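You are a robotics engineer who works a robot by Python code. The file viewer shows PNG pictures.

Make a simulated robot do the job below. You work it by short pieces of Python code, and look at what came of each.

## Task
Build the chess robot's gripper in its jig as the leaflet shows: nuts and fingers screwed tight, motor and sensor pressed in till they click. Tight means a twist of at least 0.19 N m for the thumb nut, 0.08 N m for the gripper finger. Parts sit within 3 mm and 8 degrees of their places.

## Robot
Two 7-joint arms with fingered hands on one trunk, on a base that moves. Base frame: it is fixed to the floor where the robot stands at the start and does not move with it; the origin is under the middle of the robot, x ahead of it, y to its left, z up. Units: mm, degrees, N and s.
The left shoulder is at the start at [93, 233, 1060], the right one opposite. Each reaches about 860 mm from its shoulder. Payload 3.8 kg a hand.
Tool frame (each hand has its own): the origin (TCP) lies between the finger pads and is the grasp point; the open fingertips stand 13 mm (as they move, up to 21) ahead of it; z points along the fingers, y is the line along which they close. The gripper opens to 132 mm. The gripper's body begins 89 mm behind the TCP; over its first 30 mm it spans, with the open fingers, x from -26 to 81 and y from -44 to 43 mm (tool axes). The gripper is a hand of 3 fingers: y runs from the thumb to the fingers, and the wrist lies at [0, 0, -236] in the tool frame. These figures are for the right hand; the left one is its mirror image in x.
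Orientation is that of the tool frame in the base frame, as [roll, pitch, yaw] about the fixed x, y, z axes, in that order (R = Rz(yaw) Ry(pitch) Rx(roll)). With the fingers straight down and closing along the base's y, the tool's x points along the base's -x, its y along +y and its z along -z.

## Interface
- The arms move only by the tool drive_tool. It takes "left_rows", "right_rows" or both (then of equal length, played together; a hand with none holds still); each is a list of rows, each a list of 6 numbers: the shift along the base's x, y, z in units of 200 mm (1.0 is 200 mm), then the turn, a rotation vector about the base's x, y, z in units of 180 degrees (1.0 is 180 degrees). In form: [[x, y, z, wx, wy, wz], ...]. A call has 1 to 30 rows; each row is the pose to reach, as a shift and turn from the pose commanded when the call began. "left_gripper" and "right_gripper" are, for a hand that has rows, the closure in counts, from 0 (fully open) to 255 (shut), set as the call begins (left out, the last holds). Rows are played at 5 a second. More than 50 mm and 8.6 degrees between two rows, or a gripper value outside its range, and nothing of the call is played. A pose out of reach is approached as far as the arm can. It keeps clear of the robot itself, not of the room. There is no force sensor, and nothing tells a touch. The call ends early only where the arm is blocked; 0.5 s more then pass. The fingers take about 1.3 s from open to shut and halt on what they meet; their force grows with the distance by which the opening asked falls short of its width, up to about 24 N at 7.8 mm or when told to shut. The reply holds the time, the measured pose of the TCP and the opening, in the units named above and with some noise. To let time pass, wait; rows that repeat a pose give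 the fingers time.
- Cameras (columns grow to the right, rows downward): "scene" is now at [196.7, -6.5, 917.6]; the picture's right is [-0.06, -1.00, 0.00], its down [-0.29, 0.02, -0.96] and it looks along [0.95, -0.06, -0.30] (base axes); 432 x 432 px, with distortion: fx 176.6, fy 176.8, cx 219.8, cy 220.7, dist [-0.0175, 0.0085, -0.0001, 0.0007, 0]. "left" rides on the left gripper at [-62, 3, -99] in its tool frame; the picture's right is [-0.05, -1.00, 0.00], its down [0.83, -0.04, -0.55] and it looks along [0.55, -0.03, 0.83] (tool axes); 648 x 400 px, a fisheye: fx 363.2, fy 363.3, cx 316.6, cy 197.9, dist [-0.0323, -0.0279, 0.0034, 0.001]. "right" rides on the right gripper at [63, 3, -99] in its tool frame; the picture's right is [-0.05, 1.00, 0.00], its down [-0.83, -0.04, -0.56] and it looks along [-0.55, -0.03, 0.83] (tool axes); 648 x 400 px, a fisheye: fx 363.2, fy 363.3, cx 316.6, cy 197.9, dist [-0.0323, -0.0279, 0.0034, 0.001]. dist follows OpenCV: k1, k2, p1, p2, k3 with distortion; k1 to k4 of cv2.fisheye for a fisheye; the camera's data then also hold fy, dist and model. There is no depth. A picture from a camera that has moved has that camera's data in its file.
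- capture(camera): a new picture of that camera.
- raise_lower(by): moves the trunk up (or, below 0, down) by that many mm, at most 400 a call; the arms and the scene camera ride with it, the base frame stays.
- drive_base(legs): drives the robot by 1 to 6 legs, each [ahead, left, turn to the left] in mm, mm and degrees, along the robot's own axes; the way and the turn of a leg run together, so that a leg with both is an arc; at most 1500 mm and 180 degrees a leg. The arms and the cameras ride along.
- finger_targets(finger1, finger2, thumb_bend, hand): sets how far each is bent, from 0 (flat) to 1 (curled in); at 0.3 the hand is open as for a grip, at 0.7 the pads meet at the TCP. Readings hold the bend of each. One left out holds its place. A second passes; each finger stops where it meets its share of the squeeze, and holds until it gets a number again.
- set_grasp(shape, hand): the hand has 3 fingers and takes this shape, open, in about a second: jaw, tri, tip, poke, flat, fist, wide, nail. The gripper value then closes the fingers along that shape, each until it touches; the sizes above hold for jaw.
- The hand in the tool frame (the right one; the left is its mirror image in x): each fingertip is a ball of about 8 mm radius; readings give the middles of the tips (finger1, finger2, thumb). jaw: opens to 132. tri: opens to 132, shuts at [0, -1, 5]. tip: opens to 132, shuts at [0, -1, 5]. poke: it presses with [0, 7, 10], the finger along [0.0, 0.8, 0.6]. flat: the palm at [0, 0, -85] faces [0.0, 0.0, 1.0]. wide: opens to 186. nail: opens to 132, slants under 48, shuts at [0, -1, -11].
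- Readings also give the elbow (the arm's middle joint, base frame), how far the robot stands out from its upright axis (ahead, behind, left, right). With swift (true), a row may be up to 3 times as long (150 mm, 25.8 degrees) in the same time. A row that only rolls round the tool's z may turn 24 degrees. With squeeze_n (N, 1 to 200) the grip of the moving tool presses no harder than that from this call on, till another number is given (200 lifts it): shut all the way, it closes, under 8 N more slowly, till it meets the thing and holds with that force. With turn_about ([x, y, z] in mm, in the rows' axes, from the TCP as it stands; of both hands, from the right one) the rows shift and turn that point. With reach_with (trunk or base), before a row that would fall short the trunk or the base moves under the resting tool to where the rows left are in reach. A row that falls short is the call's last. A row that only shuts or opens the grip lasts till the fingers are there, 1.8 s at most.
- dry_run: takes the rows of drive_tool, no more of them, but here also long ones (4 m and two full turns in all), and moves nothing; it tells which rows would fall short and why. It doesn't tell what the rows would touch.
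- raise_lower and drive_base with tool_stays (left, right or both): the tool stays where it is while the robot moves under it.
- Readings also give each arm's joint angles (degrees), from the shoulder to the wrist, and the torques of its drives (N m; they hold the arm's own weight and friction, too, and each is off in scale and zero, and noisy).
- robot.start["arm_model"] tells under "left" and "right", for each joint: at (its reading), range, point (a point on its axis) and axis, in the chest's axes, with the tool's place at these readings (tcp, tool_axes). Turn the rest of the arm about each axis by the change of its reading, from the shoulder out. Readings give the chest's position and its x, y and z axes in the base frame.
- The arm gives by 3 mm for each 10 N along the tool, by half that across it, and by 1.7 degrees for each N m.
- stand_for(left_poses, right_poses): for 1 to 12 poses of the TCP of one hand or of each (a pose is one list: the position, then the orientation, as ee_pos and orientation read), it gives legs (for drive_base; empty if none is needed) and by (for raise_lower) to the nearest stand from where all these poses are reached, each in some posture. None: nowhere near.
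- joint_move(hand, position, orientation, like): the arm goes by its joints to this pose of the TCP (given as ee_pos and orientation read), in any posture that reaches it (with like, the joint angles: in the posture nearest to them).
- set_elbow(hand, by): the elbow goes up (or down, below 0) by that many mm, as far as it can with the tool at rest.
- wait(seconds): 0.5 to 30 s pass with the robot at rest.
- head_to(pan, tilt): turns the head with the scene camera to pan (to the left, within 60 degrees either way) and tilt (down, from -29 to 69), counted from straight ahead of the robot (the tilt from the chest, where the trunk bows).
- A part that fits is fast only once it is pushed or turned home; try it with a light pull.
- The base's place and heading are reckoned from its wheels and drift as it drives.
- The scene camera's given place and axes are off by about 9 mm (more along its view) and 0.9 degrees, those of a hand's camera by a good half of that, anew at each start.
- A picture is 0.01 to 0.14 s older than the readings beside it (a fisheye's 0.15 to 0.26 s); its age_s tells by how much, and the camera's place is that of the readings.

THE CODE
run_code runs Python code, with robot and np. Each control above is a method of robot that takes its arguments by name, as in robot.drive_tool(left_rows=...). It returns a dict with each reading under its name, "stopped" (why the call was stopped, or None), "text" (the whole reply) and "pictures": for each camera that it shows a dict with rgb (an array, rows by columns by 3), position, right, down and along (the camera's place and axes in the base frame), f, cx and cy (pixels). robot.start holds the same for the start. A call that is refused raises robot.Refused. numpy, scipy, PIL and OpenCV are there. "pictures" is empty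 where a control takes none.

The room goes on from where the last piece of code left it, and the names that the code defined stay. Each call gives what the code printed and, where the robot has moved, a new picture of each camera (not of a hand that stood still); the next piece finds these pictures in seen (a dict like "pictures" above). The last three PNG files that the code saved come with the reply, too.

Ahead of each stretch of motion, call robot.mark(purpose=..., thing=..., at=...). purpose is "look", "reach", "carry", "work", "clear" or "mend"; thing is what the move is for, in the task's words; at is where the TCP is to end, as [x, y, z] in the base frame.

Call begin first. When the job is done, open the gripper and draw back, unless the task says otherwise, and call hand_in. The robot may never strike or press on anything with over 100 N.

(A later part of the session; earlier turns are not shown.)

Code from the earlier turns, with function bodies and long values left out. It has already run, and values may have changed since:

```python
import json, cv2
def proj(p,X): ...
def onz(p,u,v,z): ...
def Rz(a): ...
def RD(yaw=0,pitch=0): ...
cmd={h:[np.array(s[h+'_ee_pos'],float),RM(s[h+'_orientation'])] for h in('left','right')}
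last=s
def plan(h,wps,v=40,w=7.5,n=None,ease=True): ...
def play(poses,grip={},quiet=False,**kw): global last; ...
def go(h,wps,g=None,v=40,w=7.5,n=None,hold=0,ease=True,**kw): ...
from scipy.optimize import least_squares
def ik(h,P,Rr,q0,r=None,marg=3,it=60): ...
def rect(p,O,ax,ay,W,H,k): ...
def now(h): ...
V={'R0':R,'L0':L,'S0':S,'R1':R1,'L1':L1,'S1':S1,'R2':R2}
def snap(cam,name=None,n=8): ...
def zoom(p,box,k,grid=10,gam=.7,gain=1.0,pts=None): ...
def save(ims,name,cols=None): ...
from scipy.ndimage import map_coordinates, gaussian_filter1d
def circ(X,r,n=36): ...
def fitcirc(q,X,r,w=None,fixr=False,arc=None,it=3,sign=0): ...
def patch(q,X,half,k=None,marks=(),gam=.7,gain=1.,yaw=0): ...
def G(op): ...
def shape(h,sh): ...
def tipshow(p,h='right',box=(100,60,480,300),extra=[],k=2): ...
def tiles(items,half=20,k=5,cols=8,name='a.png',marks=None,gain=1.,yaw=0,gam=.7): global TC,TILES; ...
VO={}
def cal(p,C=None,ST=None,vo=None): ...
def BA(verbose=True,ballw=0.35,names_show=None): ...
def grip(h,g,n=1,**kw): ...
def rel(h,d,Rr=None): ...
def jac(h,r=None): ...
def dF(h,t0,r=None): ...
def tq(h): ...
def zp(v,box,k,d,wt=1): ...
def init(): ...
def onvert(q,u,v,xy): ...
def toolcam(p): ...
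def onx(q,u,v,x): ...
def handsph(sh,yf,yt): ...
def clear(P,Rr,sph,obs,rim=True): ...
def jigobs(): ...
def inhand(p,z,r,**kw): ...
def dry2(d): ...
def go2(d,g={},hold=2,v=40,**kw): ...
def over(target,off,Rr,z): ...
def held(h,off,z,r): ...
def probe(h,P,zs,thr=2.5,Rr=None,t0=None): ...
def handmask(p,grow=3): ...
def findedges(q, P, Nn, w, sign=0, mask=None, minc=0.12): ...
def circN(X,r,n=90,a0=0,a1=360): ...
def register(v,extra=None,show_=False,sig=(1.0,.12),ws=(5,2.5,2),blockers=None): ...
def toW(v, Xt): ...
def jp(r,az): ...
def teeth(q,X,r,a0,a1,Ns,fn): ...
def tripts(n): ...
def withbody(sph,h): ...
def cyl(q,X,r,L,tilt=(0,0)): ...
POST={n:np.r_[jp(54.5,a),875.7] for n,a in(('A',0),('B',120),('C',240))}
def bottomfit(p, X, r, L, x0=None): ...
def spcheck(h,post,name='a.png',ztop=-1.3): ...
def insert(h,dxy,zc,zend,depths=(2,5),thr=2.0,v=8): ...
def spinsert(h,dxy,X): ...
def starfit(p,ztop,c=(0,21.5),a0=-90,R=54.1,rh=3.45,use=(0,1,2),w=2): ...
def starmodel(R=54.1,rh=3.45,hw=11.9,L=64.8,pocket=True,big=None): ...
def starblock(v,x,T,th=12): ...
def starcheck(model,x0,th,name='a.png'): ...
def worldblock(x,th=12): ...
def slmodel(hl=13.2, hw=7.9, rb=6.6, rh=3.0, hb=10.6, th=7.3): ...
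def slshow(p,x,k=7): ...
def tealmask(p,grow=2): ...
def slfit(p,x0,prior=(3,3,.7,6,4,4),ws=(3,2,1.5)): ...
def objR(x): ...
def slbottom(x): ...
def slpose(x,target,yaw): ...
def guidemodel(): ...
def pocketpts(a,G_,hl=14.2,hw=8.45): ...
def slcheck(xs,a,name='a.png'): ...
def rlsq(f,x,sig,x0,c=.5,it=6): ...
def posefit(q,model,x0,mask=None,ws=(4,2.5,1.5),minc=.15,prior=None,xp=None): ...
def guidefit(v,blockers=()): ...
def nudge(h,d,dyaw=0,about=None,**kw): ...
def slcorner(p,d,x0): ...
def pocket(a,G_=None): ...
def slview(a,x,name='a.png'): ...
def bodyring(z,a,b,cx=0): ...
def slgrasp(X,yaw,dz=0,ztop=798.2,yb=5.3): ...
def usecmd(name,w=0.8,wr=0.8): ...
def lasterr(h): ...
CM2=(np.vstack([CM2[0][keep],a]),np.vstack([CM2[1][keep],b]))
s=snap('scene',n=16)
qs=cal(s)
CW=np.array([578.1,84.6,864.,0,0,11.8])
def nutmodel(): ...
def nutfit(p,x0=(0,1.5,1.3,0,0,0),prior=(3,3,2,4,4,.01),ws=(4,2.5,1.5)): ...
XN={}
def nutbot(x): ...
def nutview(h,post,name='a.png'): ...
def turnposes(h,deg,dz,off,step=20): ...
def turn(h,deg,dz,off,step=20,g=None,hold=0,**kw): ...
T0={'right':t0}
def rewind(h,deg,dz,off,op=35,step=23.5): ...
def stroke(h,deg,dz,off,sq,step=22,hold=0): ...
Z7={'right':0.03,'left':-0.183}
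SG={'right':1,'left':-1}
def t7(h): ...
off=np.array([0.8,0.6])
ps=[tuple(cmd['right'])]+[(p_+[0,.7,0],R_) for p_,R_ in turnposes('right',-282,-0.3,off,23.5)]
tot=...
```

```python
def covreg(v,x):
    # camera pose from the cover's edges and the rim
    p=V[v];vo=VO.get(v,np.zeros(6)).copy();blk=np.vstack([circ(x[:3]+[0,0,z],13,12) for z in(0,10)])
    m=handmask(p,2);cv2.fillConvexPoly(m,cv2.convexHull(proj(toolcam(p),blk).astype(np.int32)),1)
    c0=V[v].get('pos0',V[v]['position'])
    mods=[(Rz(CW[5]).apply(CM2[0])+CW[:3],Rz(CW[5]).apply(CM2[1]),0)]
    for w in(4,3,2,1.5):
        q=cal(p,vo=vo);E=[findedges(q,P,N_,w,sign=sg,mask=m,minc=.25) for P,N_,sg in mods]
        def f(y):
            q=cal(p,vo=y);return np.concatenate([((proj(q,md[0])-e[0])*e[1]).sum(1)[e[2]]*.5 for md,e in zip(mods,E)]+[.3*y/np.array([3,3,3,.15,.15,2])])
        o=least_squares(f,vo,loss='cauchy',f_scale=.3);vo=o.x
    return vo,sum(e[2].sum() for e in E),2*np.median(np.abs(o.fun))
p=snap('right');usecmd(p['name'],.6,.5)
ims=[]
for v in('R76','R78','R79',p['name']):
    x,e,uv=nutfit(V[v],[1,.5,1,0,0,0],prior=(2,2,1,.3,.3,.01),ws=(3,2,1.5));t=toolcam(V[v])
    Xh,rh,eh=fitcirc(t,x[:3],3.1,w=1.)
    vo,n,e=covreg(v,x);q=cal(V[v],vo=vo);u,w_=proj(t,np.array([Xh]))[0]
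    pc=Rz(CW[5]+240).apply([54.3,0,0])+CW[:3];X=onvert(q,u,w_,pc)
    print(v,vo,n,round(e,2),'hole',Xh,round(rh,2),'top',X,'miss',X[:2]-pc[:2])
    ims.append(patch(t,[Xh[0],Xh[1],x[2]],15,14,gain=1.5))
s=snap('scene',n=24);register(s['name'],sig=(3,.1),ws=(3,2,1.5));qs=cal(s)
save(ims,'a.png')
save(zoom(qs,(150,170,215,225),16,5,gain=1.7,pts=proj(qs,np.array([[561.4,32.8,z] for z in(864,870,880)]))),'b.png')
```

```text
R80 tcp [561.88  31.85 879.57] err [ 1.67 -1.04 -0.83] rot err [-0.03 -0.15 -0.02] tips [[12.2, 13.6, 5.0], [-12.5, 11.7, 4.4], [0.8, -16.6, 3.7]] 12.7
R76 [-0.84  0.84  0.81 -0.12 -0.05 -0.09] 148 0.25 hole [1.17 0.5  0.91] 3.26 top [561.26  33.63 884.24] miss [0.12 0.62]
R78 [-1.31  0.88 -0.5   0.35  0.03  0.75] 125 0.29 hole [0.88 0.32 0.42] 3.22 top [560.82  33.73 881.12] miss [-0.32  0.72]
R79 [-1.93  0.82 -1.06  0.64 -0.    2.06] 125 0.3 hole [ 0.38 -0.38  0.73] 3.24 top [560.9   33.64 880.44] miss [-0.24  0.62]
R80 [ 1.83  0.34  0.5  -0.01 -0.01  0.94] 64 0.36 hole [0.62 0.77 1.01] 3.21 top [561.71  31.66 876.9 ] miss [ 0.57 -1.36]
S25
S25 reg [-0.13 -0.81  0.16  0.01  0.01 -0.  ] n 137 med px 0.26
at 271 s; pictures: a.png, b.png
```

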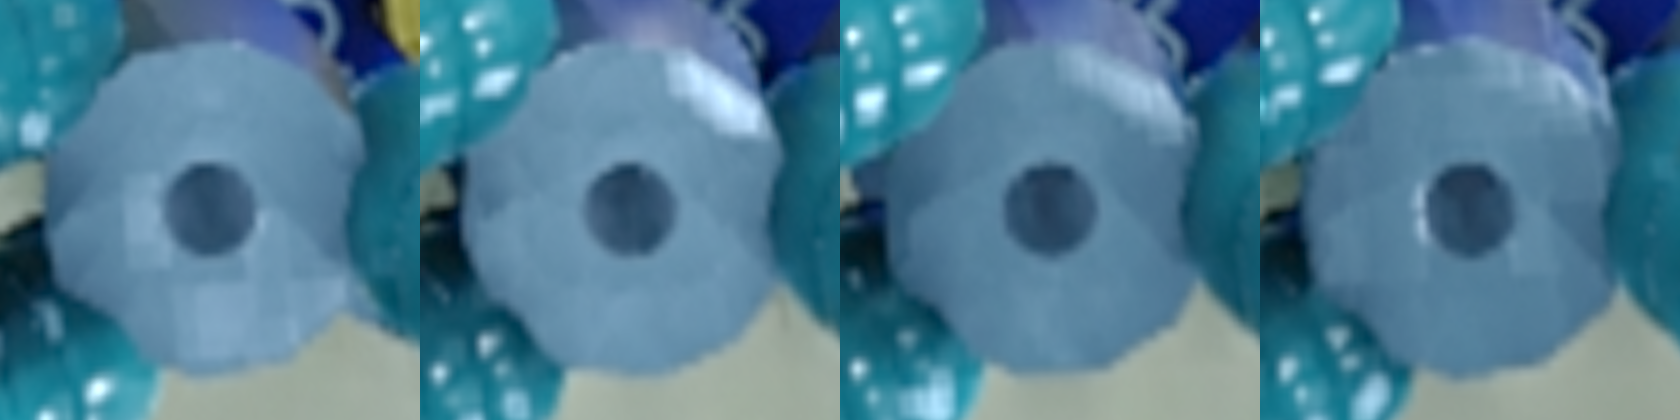

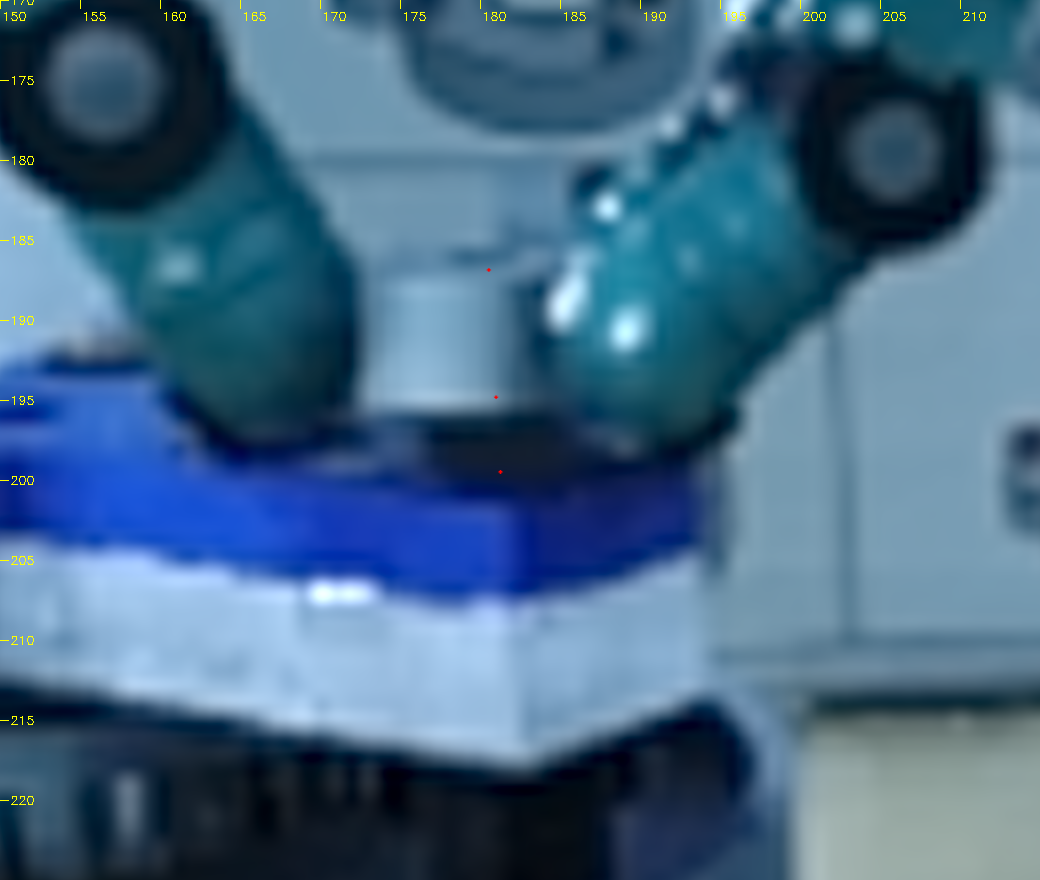

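```python
def nuttop(v,post=240,show_=False):
    x,e,uv=nutfit(V[v],[1 if V[v]['cam']=='right' else 0,.8,1,0,0,0],prior=(2,2,1,.3,.3,.01),ws=(3,2,1.5));t=toolcam(V[v])
    Xh,rh,eh=fitcirc(t,x[:3],3.1,w=1.)
    best=None
    for d in([0,0],[-1.2,.8],[1.2,.8],[1.2,-.8],[-1.2,-.8]):
        for yw in(0,1.5):
            VO[v]=np.array([d[0],d[1],0,0,0,yw]);vo,n,e=covreg(v,x)
            sc=n/(e+.15)
            if best is None or sc>best[0]:best=(sc,vo,n,e)
    _,vo,n,e=best;VO[v]=vo;q=cal(V[v]);u,w_=proj(t,np.array([Xh]))[0]
    pc=Rz(CW[5]+post).apply([54.3,0,0])+CW[:3];X=onvert(q,u,w_,pc)
    print(v,vo,n,round(e,2),'hole',Xh,round(rh,2),'top',X,'miss',X[:2]-pc[:2],'via tool z',toW(v,x[:3]))
    return X
for v in('R76','R77','R78','R79','R80'): nuttop(v)
```

```text
R76 [-0.68  1.1   1.32 -0.31 -0.05 -0.05] 148 0.24 hole [1.13 0.49 0.98] 3.26 top [561.24  33.55 884.46] miss [0.1  0.53] via tool z [560.5   33.73 883.14]
R77 [-3.38  0.37 -1.44  0.03 -0.03 -1.02] 83 0.34 hole [1.31 0.93 0.44] 3.17 top [559.87  35.36 884.53] miss [-1.27  2.35] via tool z [557.33  33.95 879.81]
R78 [-0.97  0.97  0.44  0.13 -0.01  0.42] 125 0.23 hole [0.88 0.32 0.41] 3.22 top [560.85  33.66 881.71] miss [-0.29  0.64] via tool z [560.57  33.38 881.01]
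R79 [-0.97  1.51  0.4   0.16 -0.02  2.37] 122 0.24 hole [ 0.44 -0.37  0.65] 3.23 top [561.2   32.88 880.65] miss [ 0.06 -0.14] via tool z [561.55  32.72 880.6 ]
R80 [-1.82  0.32  1.6  -0.08  0.01 -0.  ] 78 0.31 hole [0.63 0.78 1.  ] 3.21 top [560.83  33.78 883.42] miss [-0.31  0.77] via tool z [559.72  33.   880.72]
at 271 s; pictures: none, as the robot has not moved
```

```python
rewind('right',305,-0.3,off)
stroke('right',66,0.2,off,16);tot=66
while t7('right')<.13 and tot<300:
    d=min(44,305-tot);turn('right',d,d/360,off,step=22);tot+=d
print(tot,t7('right'))
```

```text
rewound t 275.1 q7 -136.0 tq7 0.05 open 34.3 [-0.63  0.25 -0.  ]
t 277.0 q7 -70.4 tq7 -0.01 Fz 0.5 err [ 0.28 -0.76  0.7 ] rot -0.10 open 14.3
t 277.9 q7 -27.3 tq7 0.06 Fz 2.5 err [ 0.31 -0.31  0.72] rot 0.00 open 14.3
t 278.7 q7 16.0 tq7 0.09 Fz 0.3 err [0.09 1.81 0.34] rot -0.20 open 14.3
t 279.5 q7 59.5 tq7 0.1 Fz 1.0 err [0.32 1.81 0.06] rot -0.30 open 14.3
t 280.3 q7 103.0 tq7 0.07 Fz 1.0 err [ 1.35  2.46 -0.61] rot -0.50 open 14.3
t 281.1 q7 145.4 tq7 0.04 Fz 1.4 err [0.17 0.34 0.61] rot 0.10 open 14.3
t 281.6 q7 164.0 tq7 0.11 Fz 0.1 err [0.09 0.31 0.76] rot -0.10 open 14.3
305 0.08
at 282 s; pictures: scene
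```

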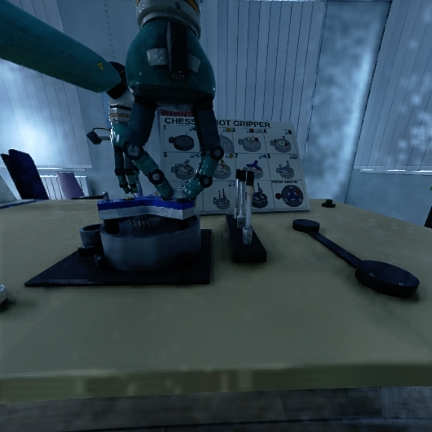

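```python
s=snap('scene',n=24);p=snap('right');usecmd(p['name'],.6,.5)
ims=[]
for v in('S24','S25',s['name']):
    register(v,sig=(3,.1),ws=(3,2,1.5));qs=cal(V[v])
    c=np.array([561.3,32.9,0]);d=c-qs['position'];d[2]=0;d/=np.linalg.norm(d);ex=np.array([d[1],-d[0],0])
    o=c-12*d-20*ex+[0,0,890];im=rect(qs,o,ex,np.array([0,0,-1.]),40,50,14)
    im=np.ascontiguousarray((255*np.clip(1.8*im/255.,0,1)**.7).astype(np.uint8))
    for z in range(845,890,5): cv2.line(im,(0,(890-z)*14),(12,(890-z)*14),(255,255,0),1);cv2.putText(im,str(z),(14,(890-z)*14+4),0,.4,(255,255,0),1)
    ims.append(im)
    g=rect(qs,o,ex,np.array([0,0,-1.]),40,50,10).astype(float).sum(2)
    pr=gaussian_filter1d(g[:,150:200].mean(1),4,order=1);z=890-np.arange(len(pr))/10
    print(v,[(round(z[i],1),round(pr[i],1)) for i in range(1,len(pr)-1) if abs(pr[i])>1 and abs(pr[i])>=abs(pr[i-1]) and abs(pr[i])>abs(pr[i+1])])
save(ims,'a.png')
```

```text
S26
R81 tcp [560.88  32.19 879.72] err [ 0.67 -0.71 -0.11] rot err [-0.04 -0.31 -0.17] tips [[11.7, 12.1, 5.0], [-12.0, 11.3, 3.9], [0.5, -17.7, 4.3]] 14.3
S24 reg [-0.24 -0.97  0.02  0.01 -0.04 -0.  ] n 131 med px 0.23
S24 [(np.float64(884.0), np.float64(-5.4)), (np.float64(882.1), np.float64(5.6)), (np.float64(873.1), np.float64(2.0)), (np.float64(871.5), np.float64(-10.4)), (np.float64(863.5), np.float64(2.1)), (np.float64(855.3), np.float64(12.7)), (np.float64(853.6), np.float64(-2.3)), (np.float64(846.5), np.float64(1.0)), (np.float64(843.5), np.float64(-13.3))]
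S25 reg [-0.03 -0.76  0.12  0.01  0.01 -0.  ] n 137 med px 0.27
S25 [(np.float64(889.6), np.float64(-1.4)), (np.float64(888.4), np.float64(2.6)), (np.float64(883.1), np.float64(-4.1)), (np.float64(881.2), np.float64(4.7)), (np.float64(872.7), np.float64(1.9)), (np.float64(871.0), np.float64(-13.7)), (np.float64(863.9), np.float64(5.2)), (np.float64(856.0), np.float64(10.1)), (np.float64(850.6), np.float64(-1.0)), (np.float64(846.6), np.float64(1.5)), (np.float64(843.7), np.float64(-12.3))]
S26 reg [-0.03 -0.67  0.06  0.    0.02 -0.  ] n 127 med px 0.3
S26 [(np.float64(889.0), np.float64(1.9)), (np.float64(883.5), np.float64(3.2)), (np.float64(882.2), np.float64(-5.1)), (np.float64(880.9), np.float64(5.4)), (np.float64(879.5), np.float64(-4.1)), (np.float64(869.9), np.float64(-9.4)), (np.float64(863.4), np.float64(1.8)), (np.float64(855.5), np.float64(17.0)), (np.float64(853.7), np.float64(-2.8)), (np.float64(850.2), np.float64(-2.0)), (np.float64(846.4), np.float64(-1.0)), (np.float64(843.6), np.float64(-11.8))]
at 282 s; pictures: a.png
```

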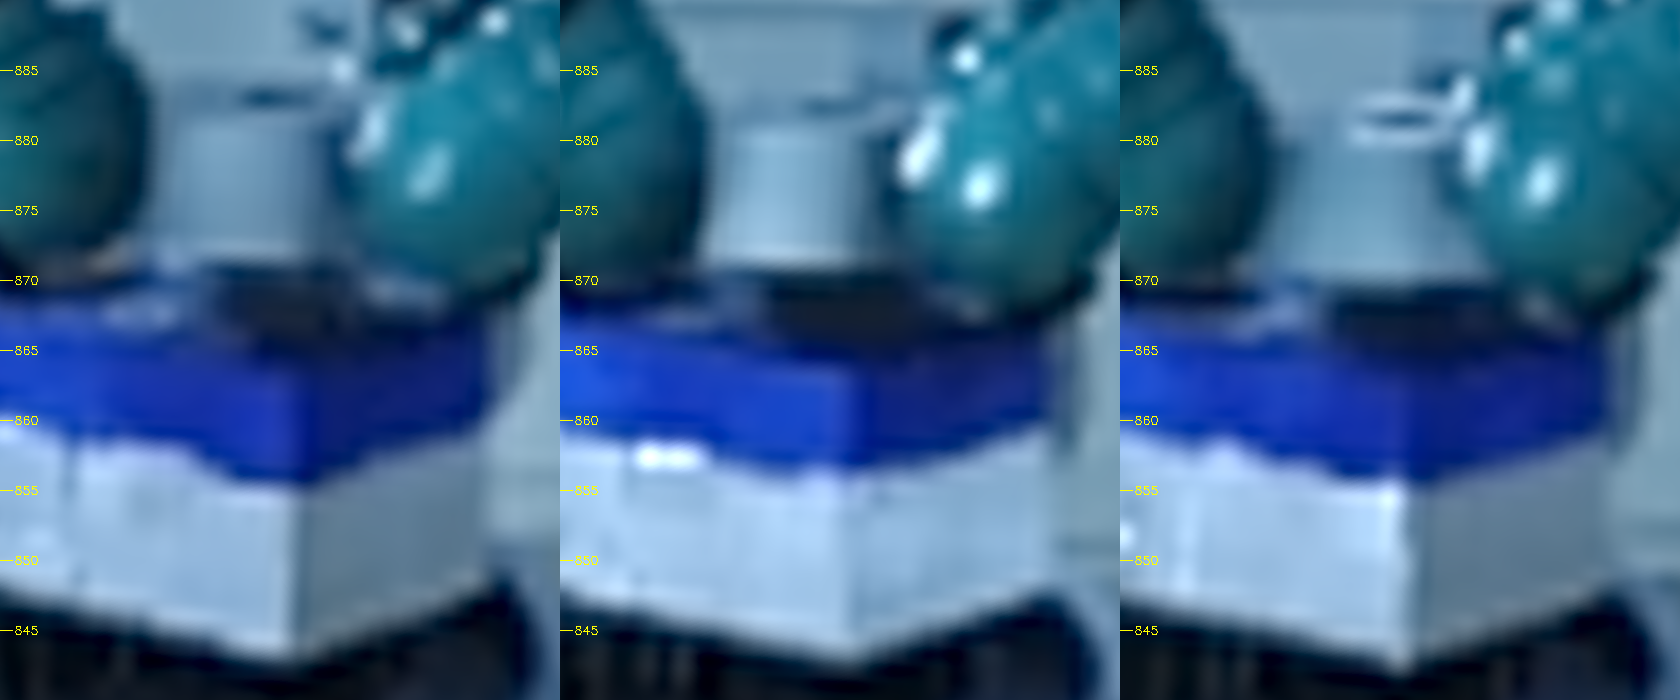

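```python
rewind('right',326,-0.1,off)
stroke('right',66,0.2,off,16);tot=66
while t7('right')<.13 and tot<320:
    d=min(44,326-tot);turn('right',d,d/360,off,step=22);tot+=d
print(tot,t7('right'))
```

```text
rewound t 286.0 q7 -156.7 tq7 0.05 open 36.7 [ 0.45 -0.13  2.16]
t 288.3 q7 -91.7 tq7 0.27 Fz -0.6 err [ 0.81  0.17 -0.14] rot -0.00 open 16.8
66 0.24000000000000002
at 288 s; pictures: scene, right
```

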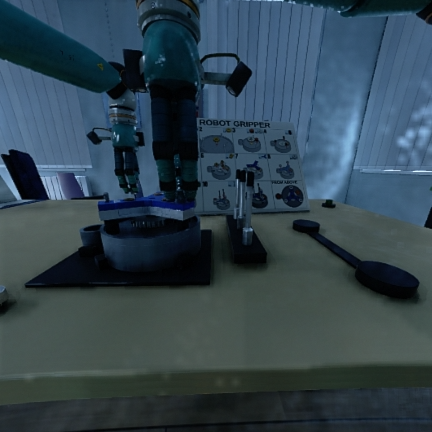

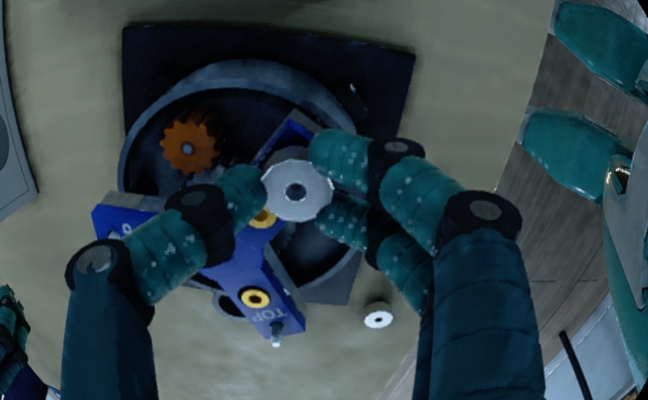

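```python
pa=snap('right')
turn('right',8,0,off,hold=1);a1=t7('right')
pb=snap('right')
save([patch(toolcam(p_),[.8,.7,1],15,16,gain=1.3) for p_ in(pa,pb)],'a.png');print(a1)
```

```text
R82 tcp [563.56  32.21 880.2 ] err [ 2.07 -1.52  0.46] rot err [-0.28 -0.01  0.15] tips [[12.1, 12.6, 4.9], [-12.1, 12.9, 4.3], [0.8, -17.5, 3.6]] 16.8
t 289.0 q7 -83.6 tq7 0.21 Fz -3.7 err [ 0.58  0.32 -0.04] rot 0.20 open 16.7
R83 tcp [561.19  31.67 880.22] err [-0.43 -2.01  0.48] rot err [-0.06 -0.11  0.29] tips [[12.1, 12.6, 4.9], [-12.1, 12.9, 4.3], [0.8, -17.5, 3.6]] 16.7
0.18
at 289 s; pictures: scene, right, a.png
```

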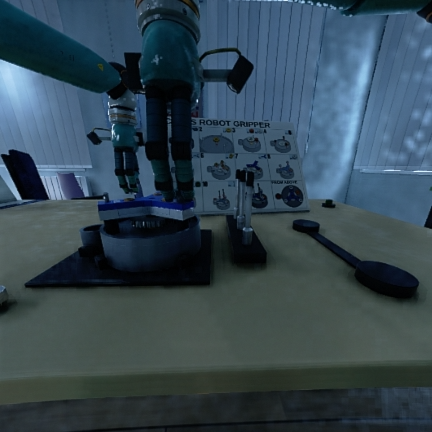

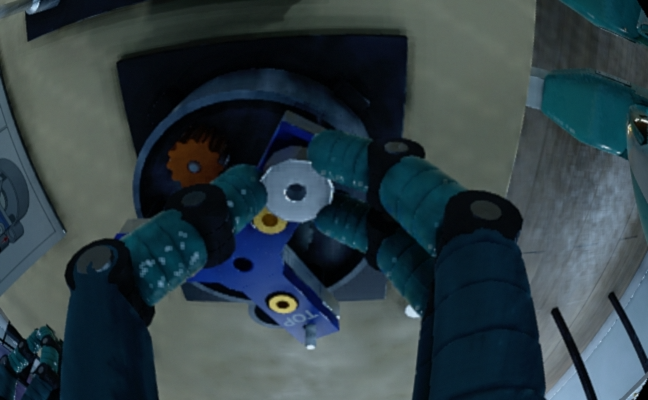

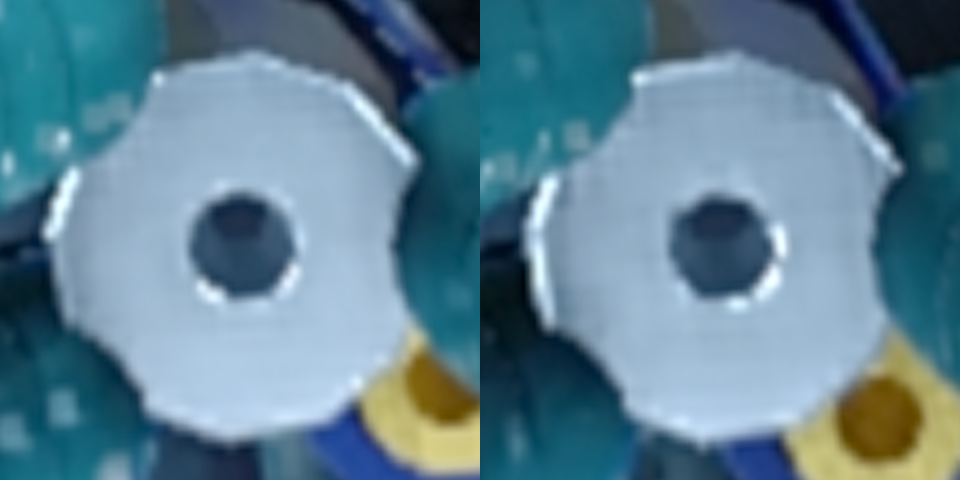

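```python
pa=pb;vals=[]
for i in range(3):
    turn('right',20,0,off,squeeze_n=22);vals.append(t7('right'))
    if vals[-1]>.29:break
print(vals)
pb=snap('right')
save([patch(toolcam(p_),[.8,.7,1],15,16,gain=1.3) for p_ in(pa,pb)],'a.png')
```

```text
t 289.7 q7 -64.2 tq7 0.42 Fz -4.1 err [ 0.19  0.82 -0.24] rot 0.50 open 17.3
[0.39]
R84 tcp [562.    32.56 879.27] err [ 0.09 -0.92 -0.47] rot err [-0.11  0.1   0.54] tips [[12.6, 11.6, 4.0], [-12.1, 12.9, 4.3], [-0.3, -16.7, 3.3]] 17.3
at 290 s; pictures: scene, right, a.png
```

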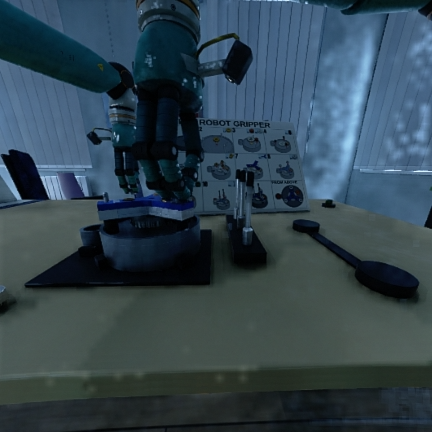

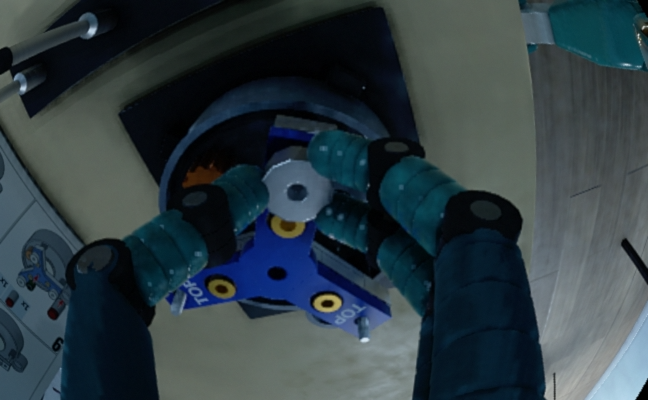

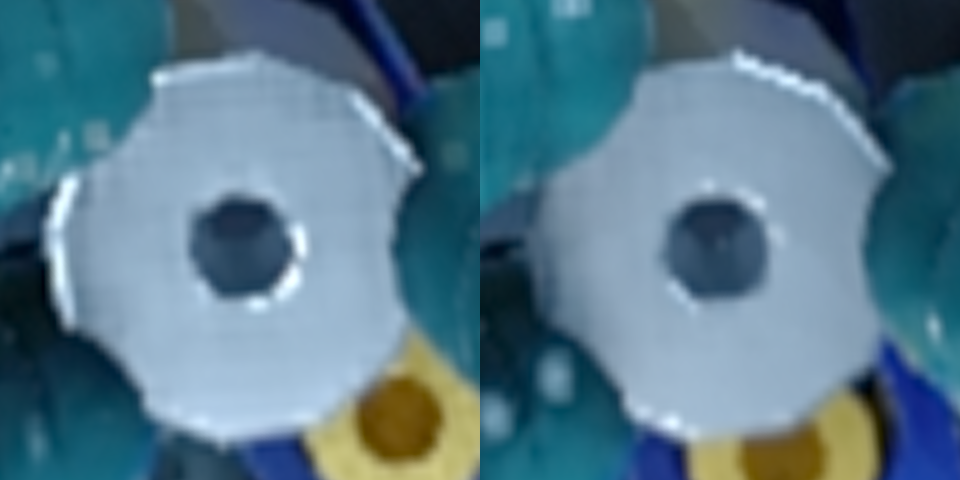

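```python
robot.mark(purpose='clear',thing='thumb nut',at=[540.,-300.,900.])
grip('right',G(44),n=1,quiet=True)
x=XN['left'].copy();x[3:5]=0;x[:3]=[.5,2.8,1.7];XN['left']=x
q,e,_=ik('left',POST['A']+[0,0,15],RD(190),last['left_joint angles']);print(q,e)
Rp=RD(190);Pp=POST['A']+[0,0,3.5]-Rp.apply(nutbot(x))
Pr=cmd['right'][0]
d={'right':[(Pr+[0,0,30],None),([560,0,945],RD(65)),([550,-150,942],RD(20)),([536,-305,895],RD(-30))],
   'left':[([765,255,880],RD(115)),([715,215,920],RD(135)),([645,118,928],RD(178)),(Pp+[0,0,14],Rp),(Pp,Rp)]}
if dry2(d):
    robot.mark(purpose='carry',thing='thumb nut',at=[float(a) for a in Pp+[0,0,-11]])
    ps={'right':plan('right',d['right'],v=40),'left':plan('left',d['left'],v=30)};print(len(ps['right']),len(ps['left']))
    N=max(map(len,ps.values()))+2;ps={h:v+[v[-1]]*(N-len(v)) for h,v in ps.items()}
    print('min dist',min(np.linalg.norm((a[0]-b[0])[:2]) for a,b in zip(ps['right'],ps['left'])))
    play(ps,{})
    v,b,xc=nutview('left','A')
```

```text
[130.41  56.51 -85.54 103.26 -73.98  84.99 161.31] 0.06639410599617904
every row is in reach
18 14
min dist 278.20934218994523
t 296.3 stopped None
  right [539.2, -305.3, 895.5] [-180.0, -0.2, 150.1] open 44.1 q [81.7, 113.8, -35.1, 144.0, 115.0, -84.3, 11.6] err [ 3.2 -0.3  0.5]
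  left [631.8, 98.2, 895.5] [-179.9, -0.1, 10.2] open 10.7 q [132.8, 56.8, -87.6, 102.9, -72.3, 84.2, 160.7] err [ 1.32 -0.57 -1.  ]
L29 tcp [630.84  95.44 895.52] err [ 0.36 -3.33 -0.98] rot err [ 0.07 -0.1   0.04] tips [[-12.4, 12.6, 4.3], [12.1, 14.3, 4.2], [-0.3, -12.9, 4.3]] 10.7
L29 reg [ 0.02 -0.12  0.18 -0.01 -0.01 -0.  ] n 88 med px 0.03
in hand [-0.45  3.04  2.28 -1.14 -0.03 -0.  ] 0.36547569956517145 8
cover [ 0.41 -0.47  0.04  0.   -0.01 -0.51] 51
nut bottom [630.05  94.78 878.41] d [ 1.41  1.33 -2.71] top [629.99  95.08 894.01]
at 296 s; pictures: scene, right, left, a.png
```

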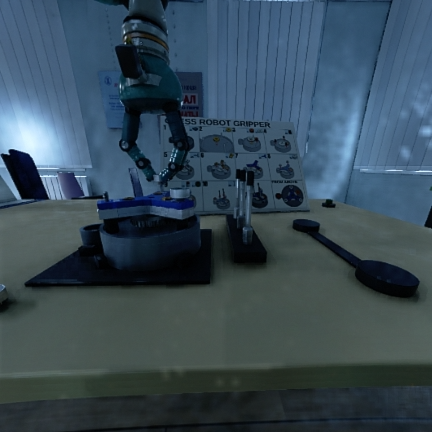

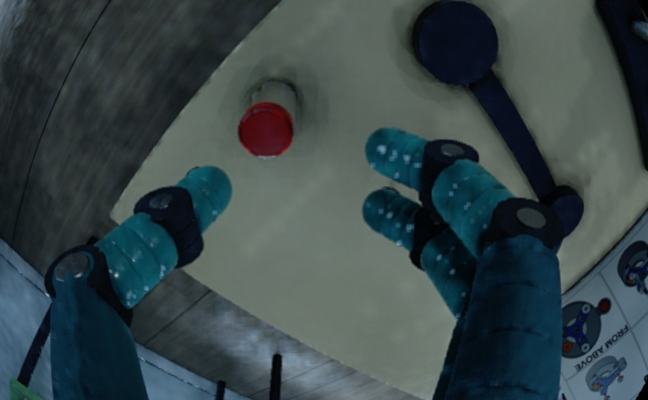

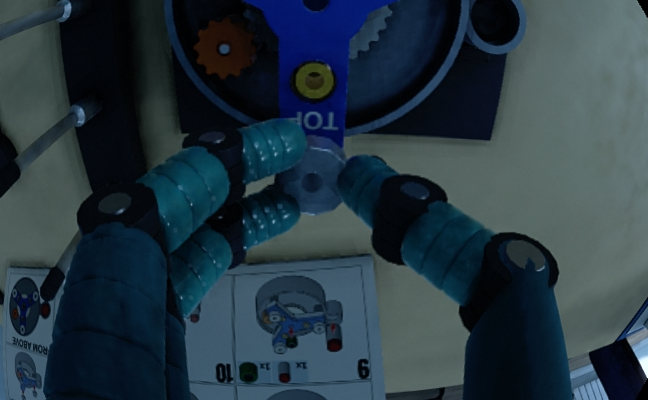

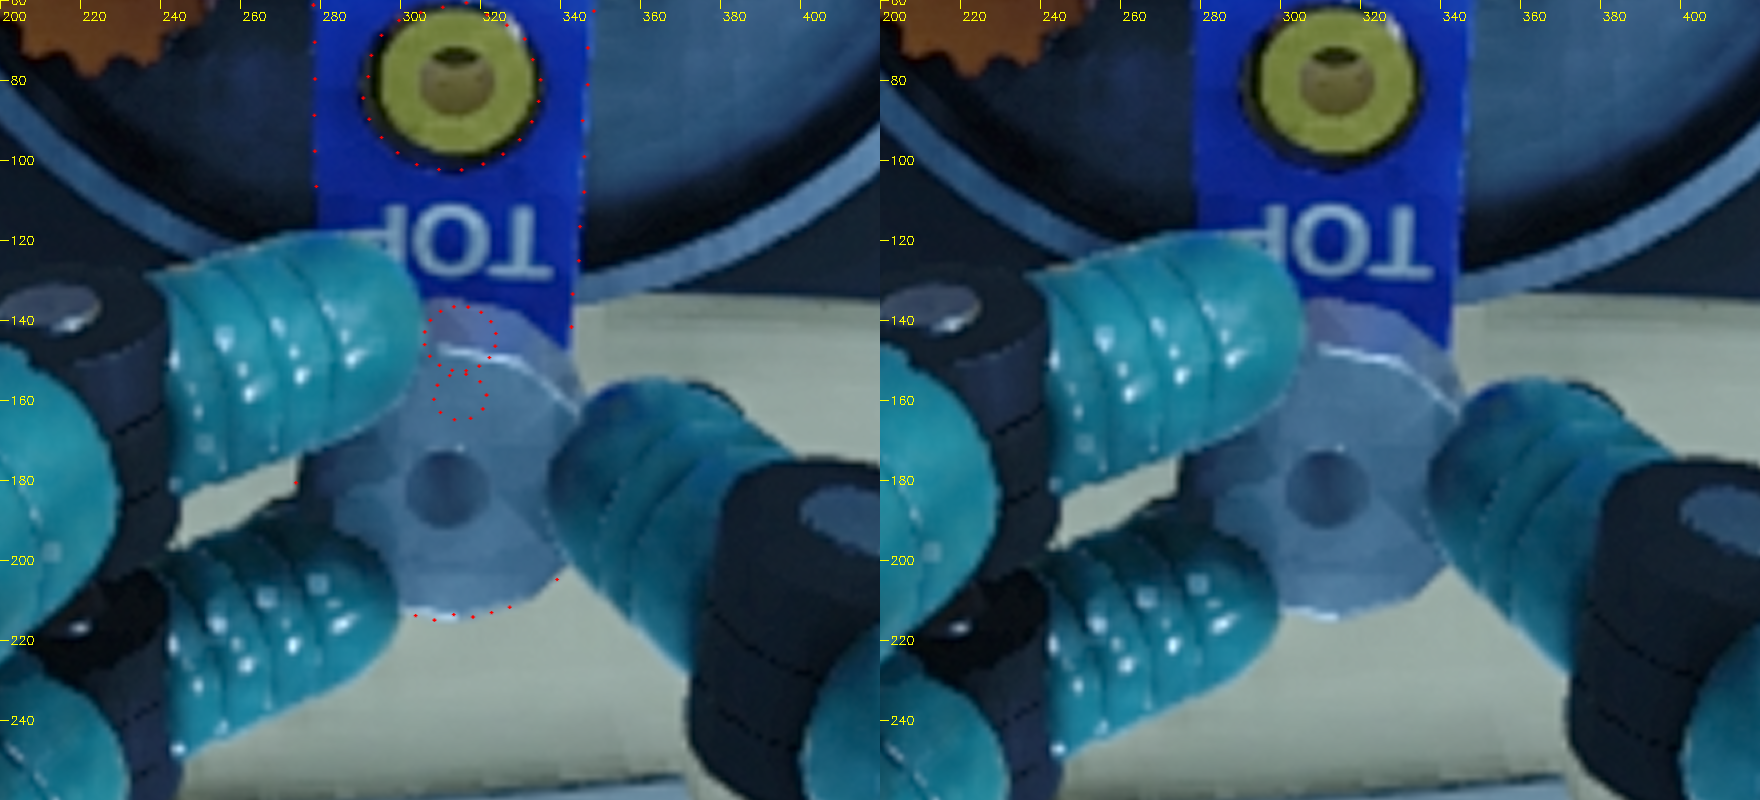

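```python
p=V[v];t=toolcam(p)
def arcs(spec):
    P=[];N=[]
    for r,z,a0,a1,n in spec:
        a=np.radians(np.linspace(a0,a1,n));D=np.stack([np.cos(a),np.sin(a),0*a],1);P.append(D*r+[0,0,z]);N.append(D)
    return np.vstack(P),np.vstack(N)
NML=arcs([(3.15,0,0,345,24),(11.9,0,180,232,10),(11.9,0,-45,15,12),(11.9,10,185,235,12),(11.9,0,80,100,3)])
for z in(2.5,4.5):
    X0=onz(t,311.3,182.2,z);x,e,uv,T=posefit(t,NML,[*X0,0,0,0],prior=(3,3,3,5,5,.01),ws=(3,2,1.5),minc=.08);print(x,e,len(uv),nutbot(x),toW(v,nutbot(x)))
p28=V['L28'];x28,e,uv28,T28=posefit(t if 0 else toolcam(p28),NML,[.3,2.8,1.7,0,0,0],prior=(3,3,3,5,5,.01),ws=(3,2,1.5),minc=.08);print(x28,e)
save([zoom(p,(260,125,360,225),9,10,gain=1.6,pts=proj(t,T(x)[0])),zoom(p28,(260,125,360,225),9,10,gain=1.4,pts=proj(t,T28(x28)[0]))],'a.png')
```

```text
[ 0.57  3.3   4.32 -1.05  2.37 -0.  ] 0.24173163480104046 61 [ 1.22  3.58 19.91] [631.73  94.84 876.38]
[ 1.62  3.33  5.64  2.17 -0.67  0.  ] 0.2881221057788318 61 [ 1.44  2.74 21.23] [631.81  95.71 875.07]
[ 1.13  3.07  3.27 -1.48 -1.32 -0.  ] 0.2399487557034352
at 296 s; pictures: a.png
```

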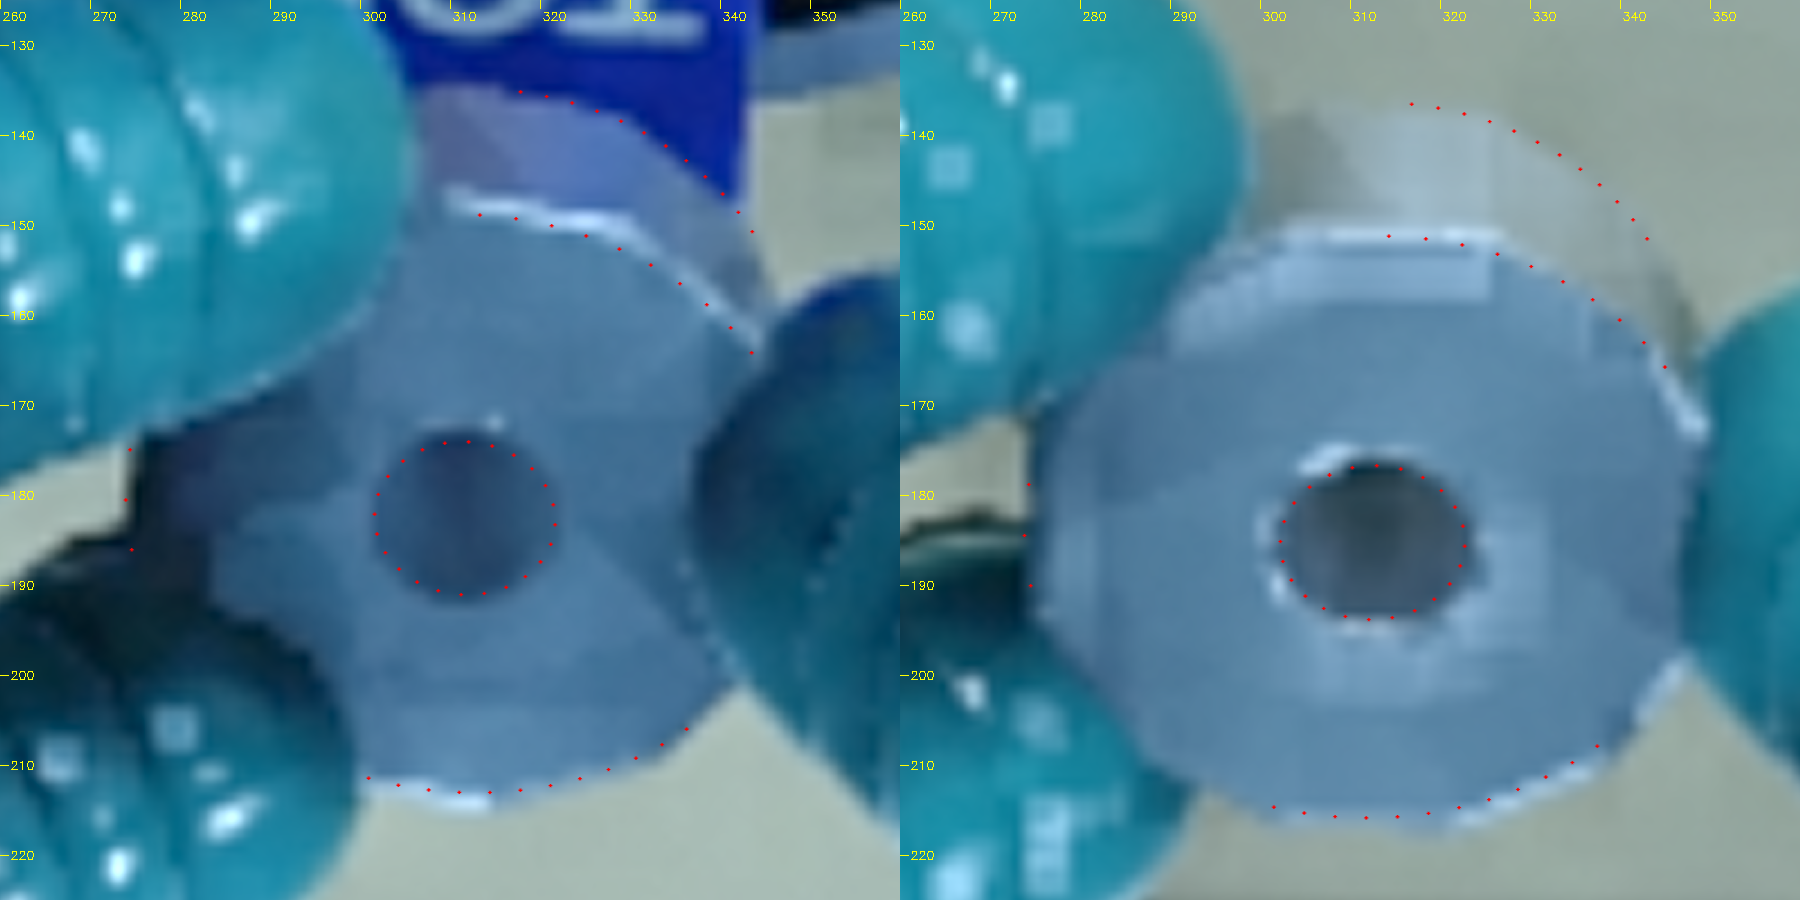

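```python
P=cmd['left'][0]+[.3,.5,0];z0=cmd['left'][0][2]
t0=tq('left')
go('left',[([P[0],P[1],z0-1],None)],v=5,quiet=True,squeeze_n=8);print(dF('left',t0));t0=tq('left')
ok=probe('left',P,[z0-3.5,z0-6.5,z0-8.5,z0-10],thr=2.5,t0=t0);print(ok)
T0['left']=t0
p=snap('left');v=p['name'];usecmd(v,.6,.5)
x,e,uv,T=posefit(toolcam(p),NML,[.4,3.2,4,0,0,0],prior=(1,3,3,2,2,.01),ws=(3,2,1.5),minc=.08);print(x,e)
save([zoom(p,(220,40,400,240),5,10,gain=1.6,pts=uv)],'a.png')
```

```text
1.1898774900932867
z 893.0 F 0.9 read [-1.58  1.43 -1.  ] cam [ 1.16 -2.28 -0.85]
z 890.0 F 0.7 read [-0.08  1.33  0.3 ] cam [ 1.55 -1.67  0.34]
z 888.0 F -1.1 read [-1.08  1.23  0.  ] cam [ 0.78 -2.07 -2.35]
z 886.5 F 1.1 read [-1.08  1.13  1.2 ] cam [ 0.78 -2.2  -1.19]
True
L30 tcp [631.56  97.08 885.31] err [ 0.78 -2.2  -1.19] rot err [ 0.15 -0.07  0.12] tips [[-12.3, 14.3, 5.8], [12.1, 13.9, 5.3], [-0.3, -12.9, 4.3]] 10.6
[ 0.41  3.3   4.44 -0.57 -0.41 -0.  ] 0.2614184758637595
at 299 s; pictures: scene, left, a.png
```

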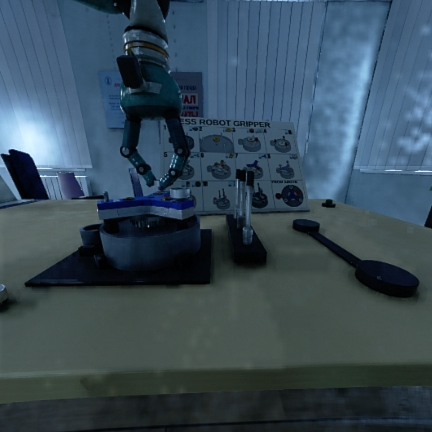

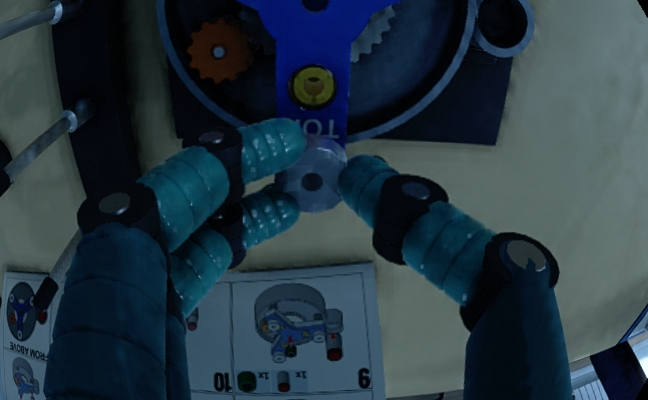

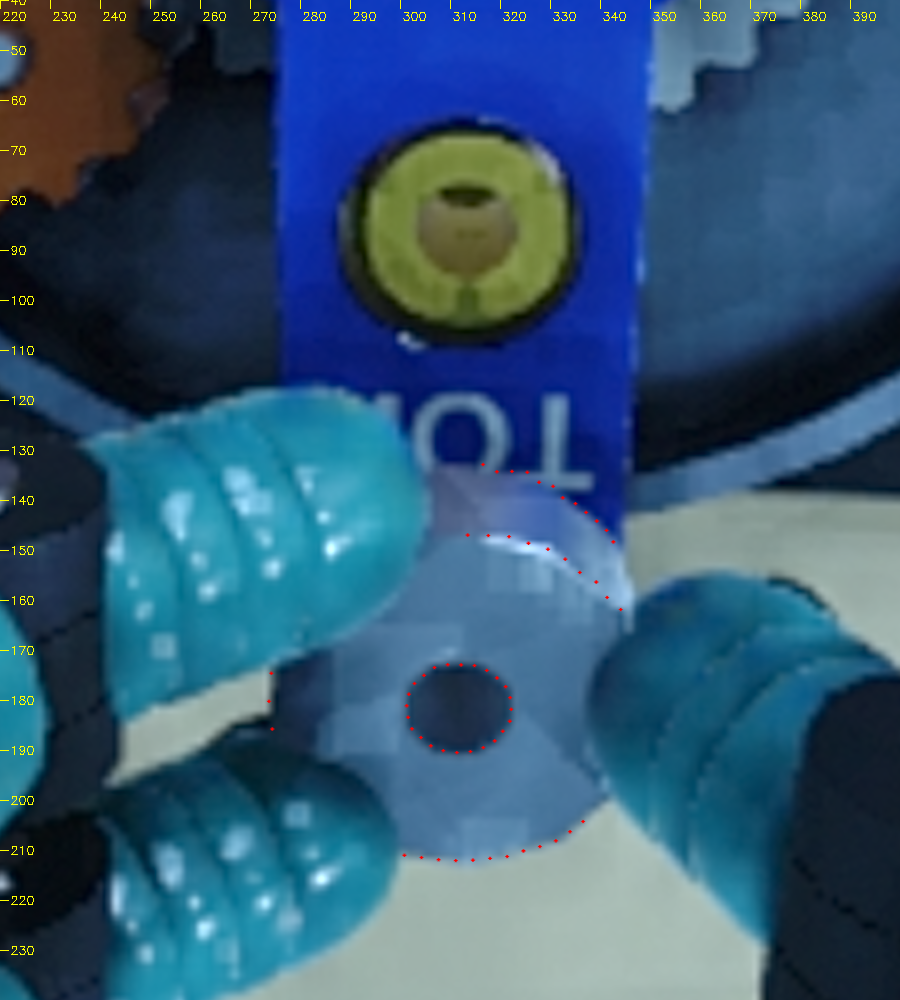

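```python
ok=probe('left',P,[z0-11.5,z0-13],thr=2.5,t0=t0);print(ok)
s=snap('scene',n=24);p=snap('left');v=p['name'];usecmd(v,.6,.5)
x,e,uv,T=posefit(toolcam(p),NML,[.4,3.2,4,0,0,0],prior=(1,3,3,2,2,.01),ws=(3,2,1.5),minc=.08);print(x,e)
register(v,blockers=worldblock(CW,19));print(toW(v,x[:3]))
def sideview(v,c,z1=895,H=50,Wd=44,off=12):
    register(v,sig=(3,.1),ws=(3,2,1.5));qs=cal(V[v]);c=np.array([c[0],c[1],0]);d=c-qs['position'];d[2]=0;d/=np.linalg.norm(d);ex=np.array([d[1],-d[0],0])
    o=c-off*d-Wd/2*ex+[0,0,z1];im=rect(qs,o,ex,np.array([0,0,-1.]),Wd,H,14)
    im=np.ascontiguousarray((255*np.clip(1.8*im/255.,0,1)**.7).astype(np.uint8))
    for z in range(z1-H+5,z1,5): cv2.line(im,(0,(z1-z)*14),(12,(z1-z)*14),(255,255,0),1);cv2.putText(im,str(z),(14,(z1-z)*14+4),0,.4,(255,255,0),1)
    return im
save([zoom(p,(220,100,400,240),5,10,gain=1.6,pts=uv),sideview(s['name'],POST['A'])],'a.png')
```

```text
z 885.0 F 3.3 read [-0.38  1.03  1.5 ] cam [-0.18 -3.08  0.27]
False
S27
L31 tcp [630.6   96.19 885.27] err [-0.18 -3.08  0.27] rot err [-0.03 -0.08  0.06] tips [[-13.1, 14.1, 4.4], [12.1, 13.9, 5.3], [-0.3, -12.9, 4.3]] 10.7
[ 0.71  3.2   4.25 -0.06 -1.02 -0.  ] 0.26689836358552566
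L31 reg [ 0.36 -0.45  2.18 -0.03 -0.02 -0.  ] n 86 med px 0.03
[631.6   95.37 883.05]
S27 reg [ 0.11 -1.22  0.25 -0.01  0.03 -0.  ] n 127 med px 0.28
at 299 s; pictures: scene, a.png
```

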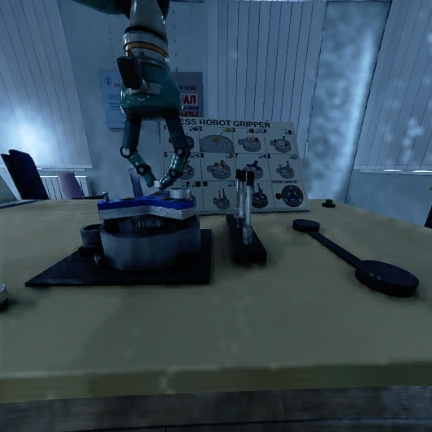

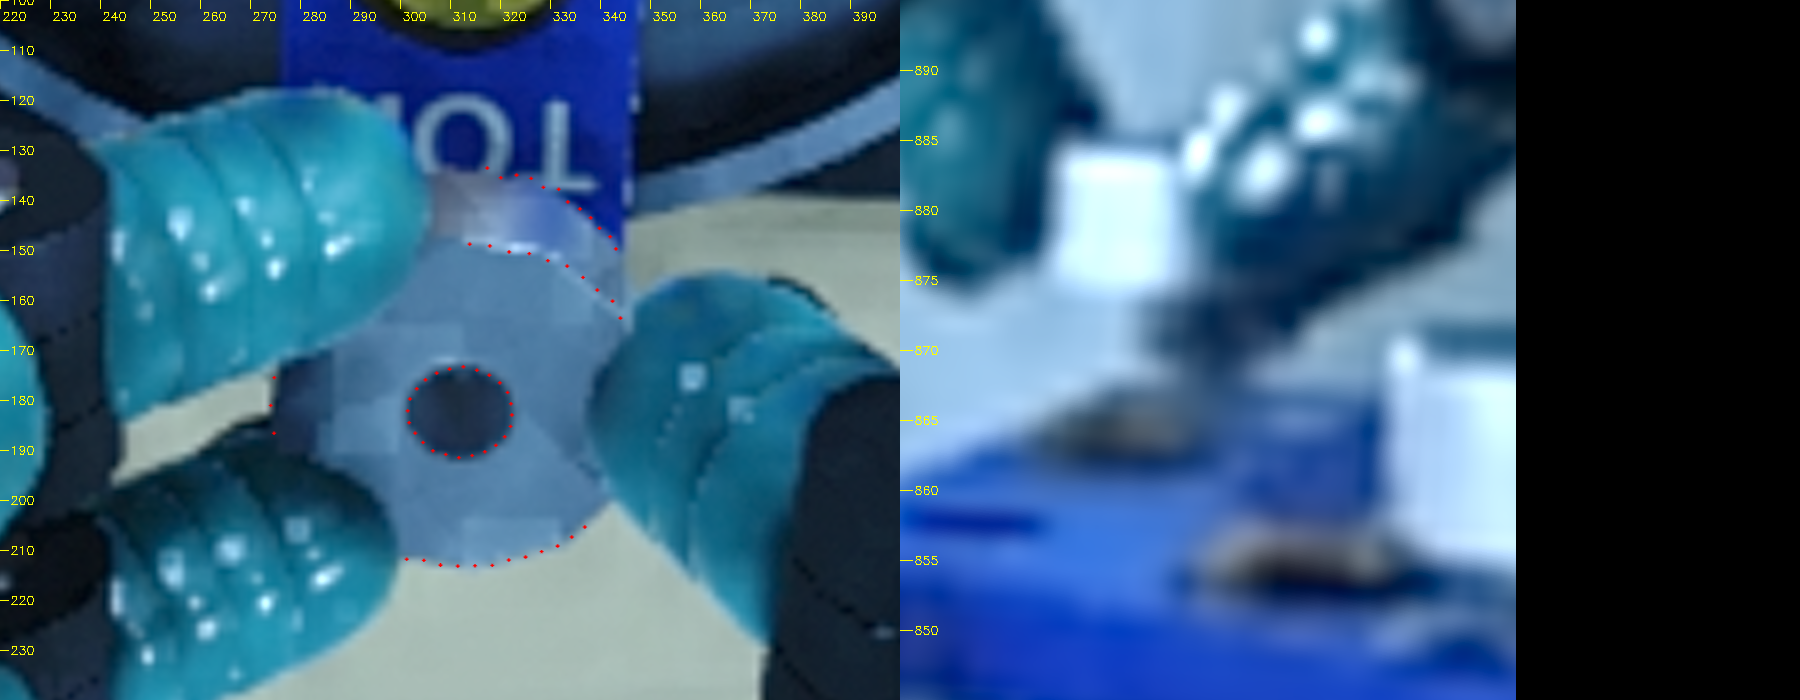

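```python
robot.mark(purpose='work',thing='thumb nut',at=[631.,96.,880.])
off=np.array([.5,3.2])
r=turn('left',326,0.9,off,step=22)
if r is not None:
    # regrip 2.6 mm lower
    rewind('left',330,2.4,off,op=34)
    p=snap('left');x,e,uv=nutfit(p,[.5,3.2,1,0,0,0],prior=(2,2,2,.3,.3,.01));print(x,e,len(uv))
    save([zoom(p,(220,100,400,240),5,10,gain=1.6,pts=uv)],'a.png')
```

```text
t 302.7 q7 -162.2 tq7 -0.27 Fz 1.8 err [-0.25  0.34  1.4 ] rot -0.10 open 11.2
rewound t 307.2 q7 165.0 tq7 -0.23 open 34.3 [-1.27  0.81 -0.7 ]
L32 tcp [631.12  96.25 881.05] err [ 0.56 -2.94 -0.65] rot err [0.16 0.   0.07] tips [[-12.2, 25.2, 5.4], [11.7, 25.1, 5.3], [0.3, -26.0, 4.0]] 34.3
[ 1.18  3.85  1.3  -0.03 -0.03  0.  ] 0.3751281819101707 15
at 307 s; pictures: scene, left, a.png
```

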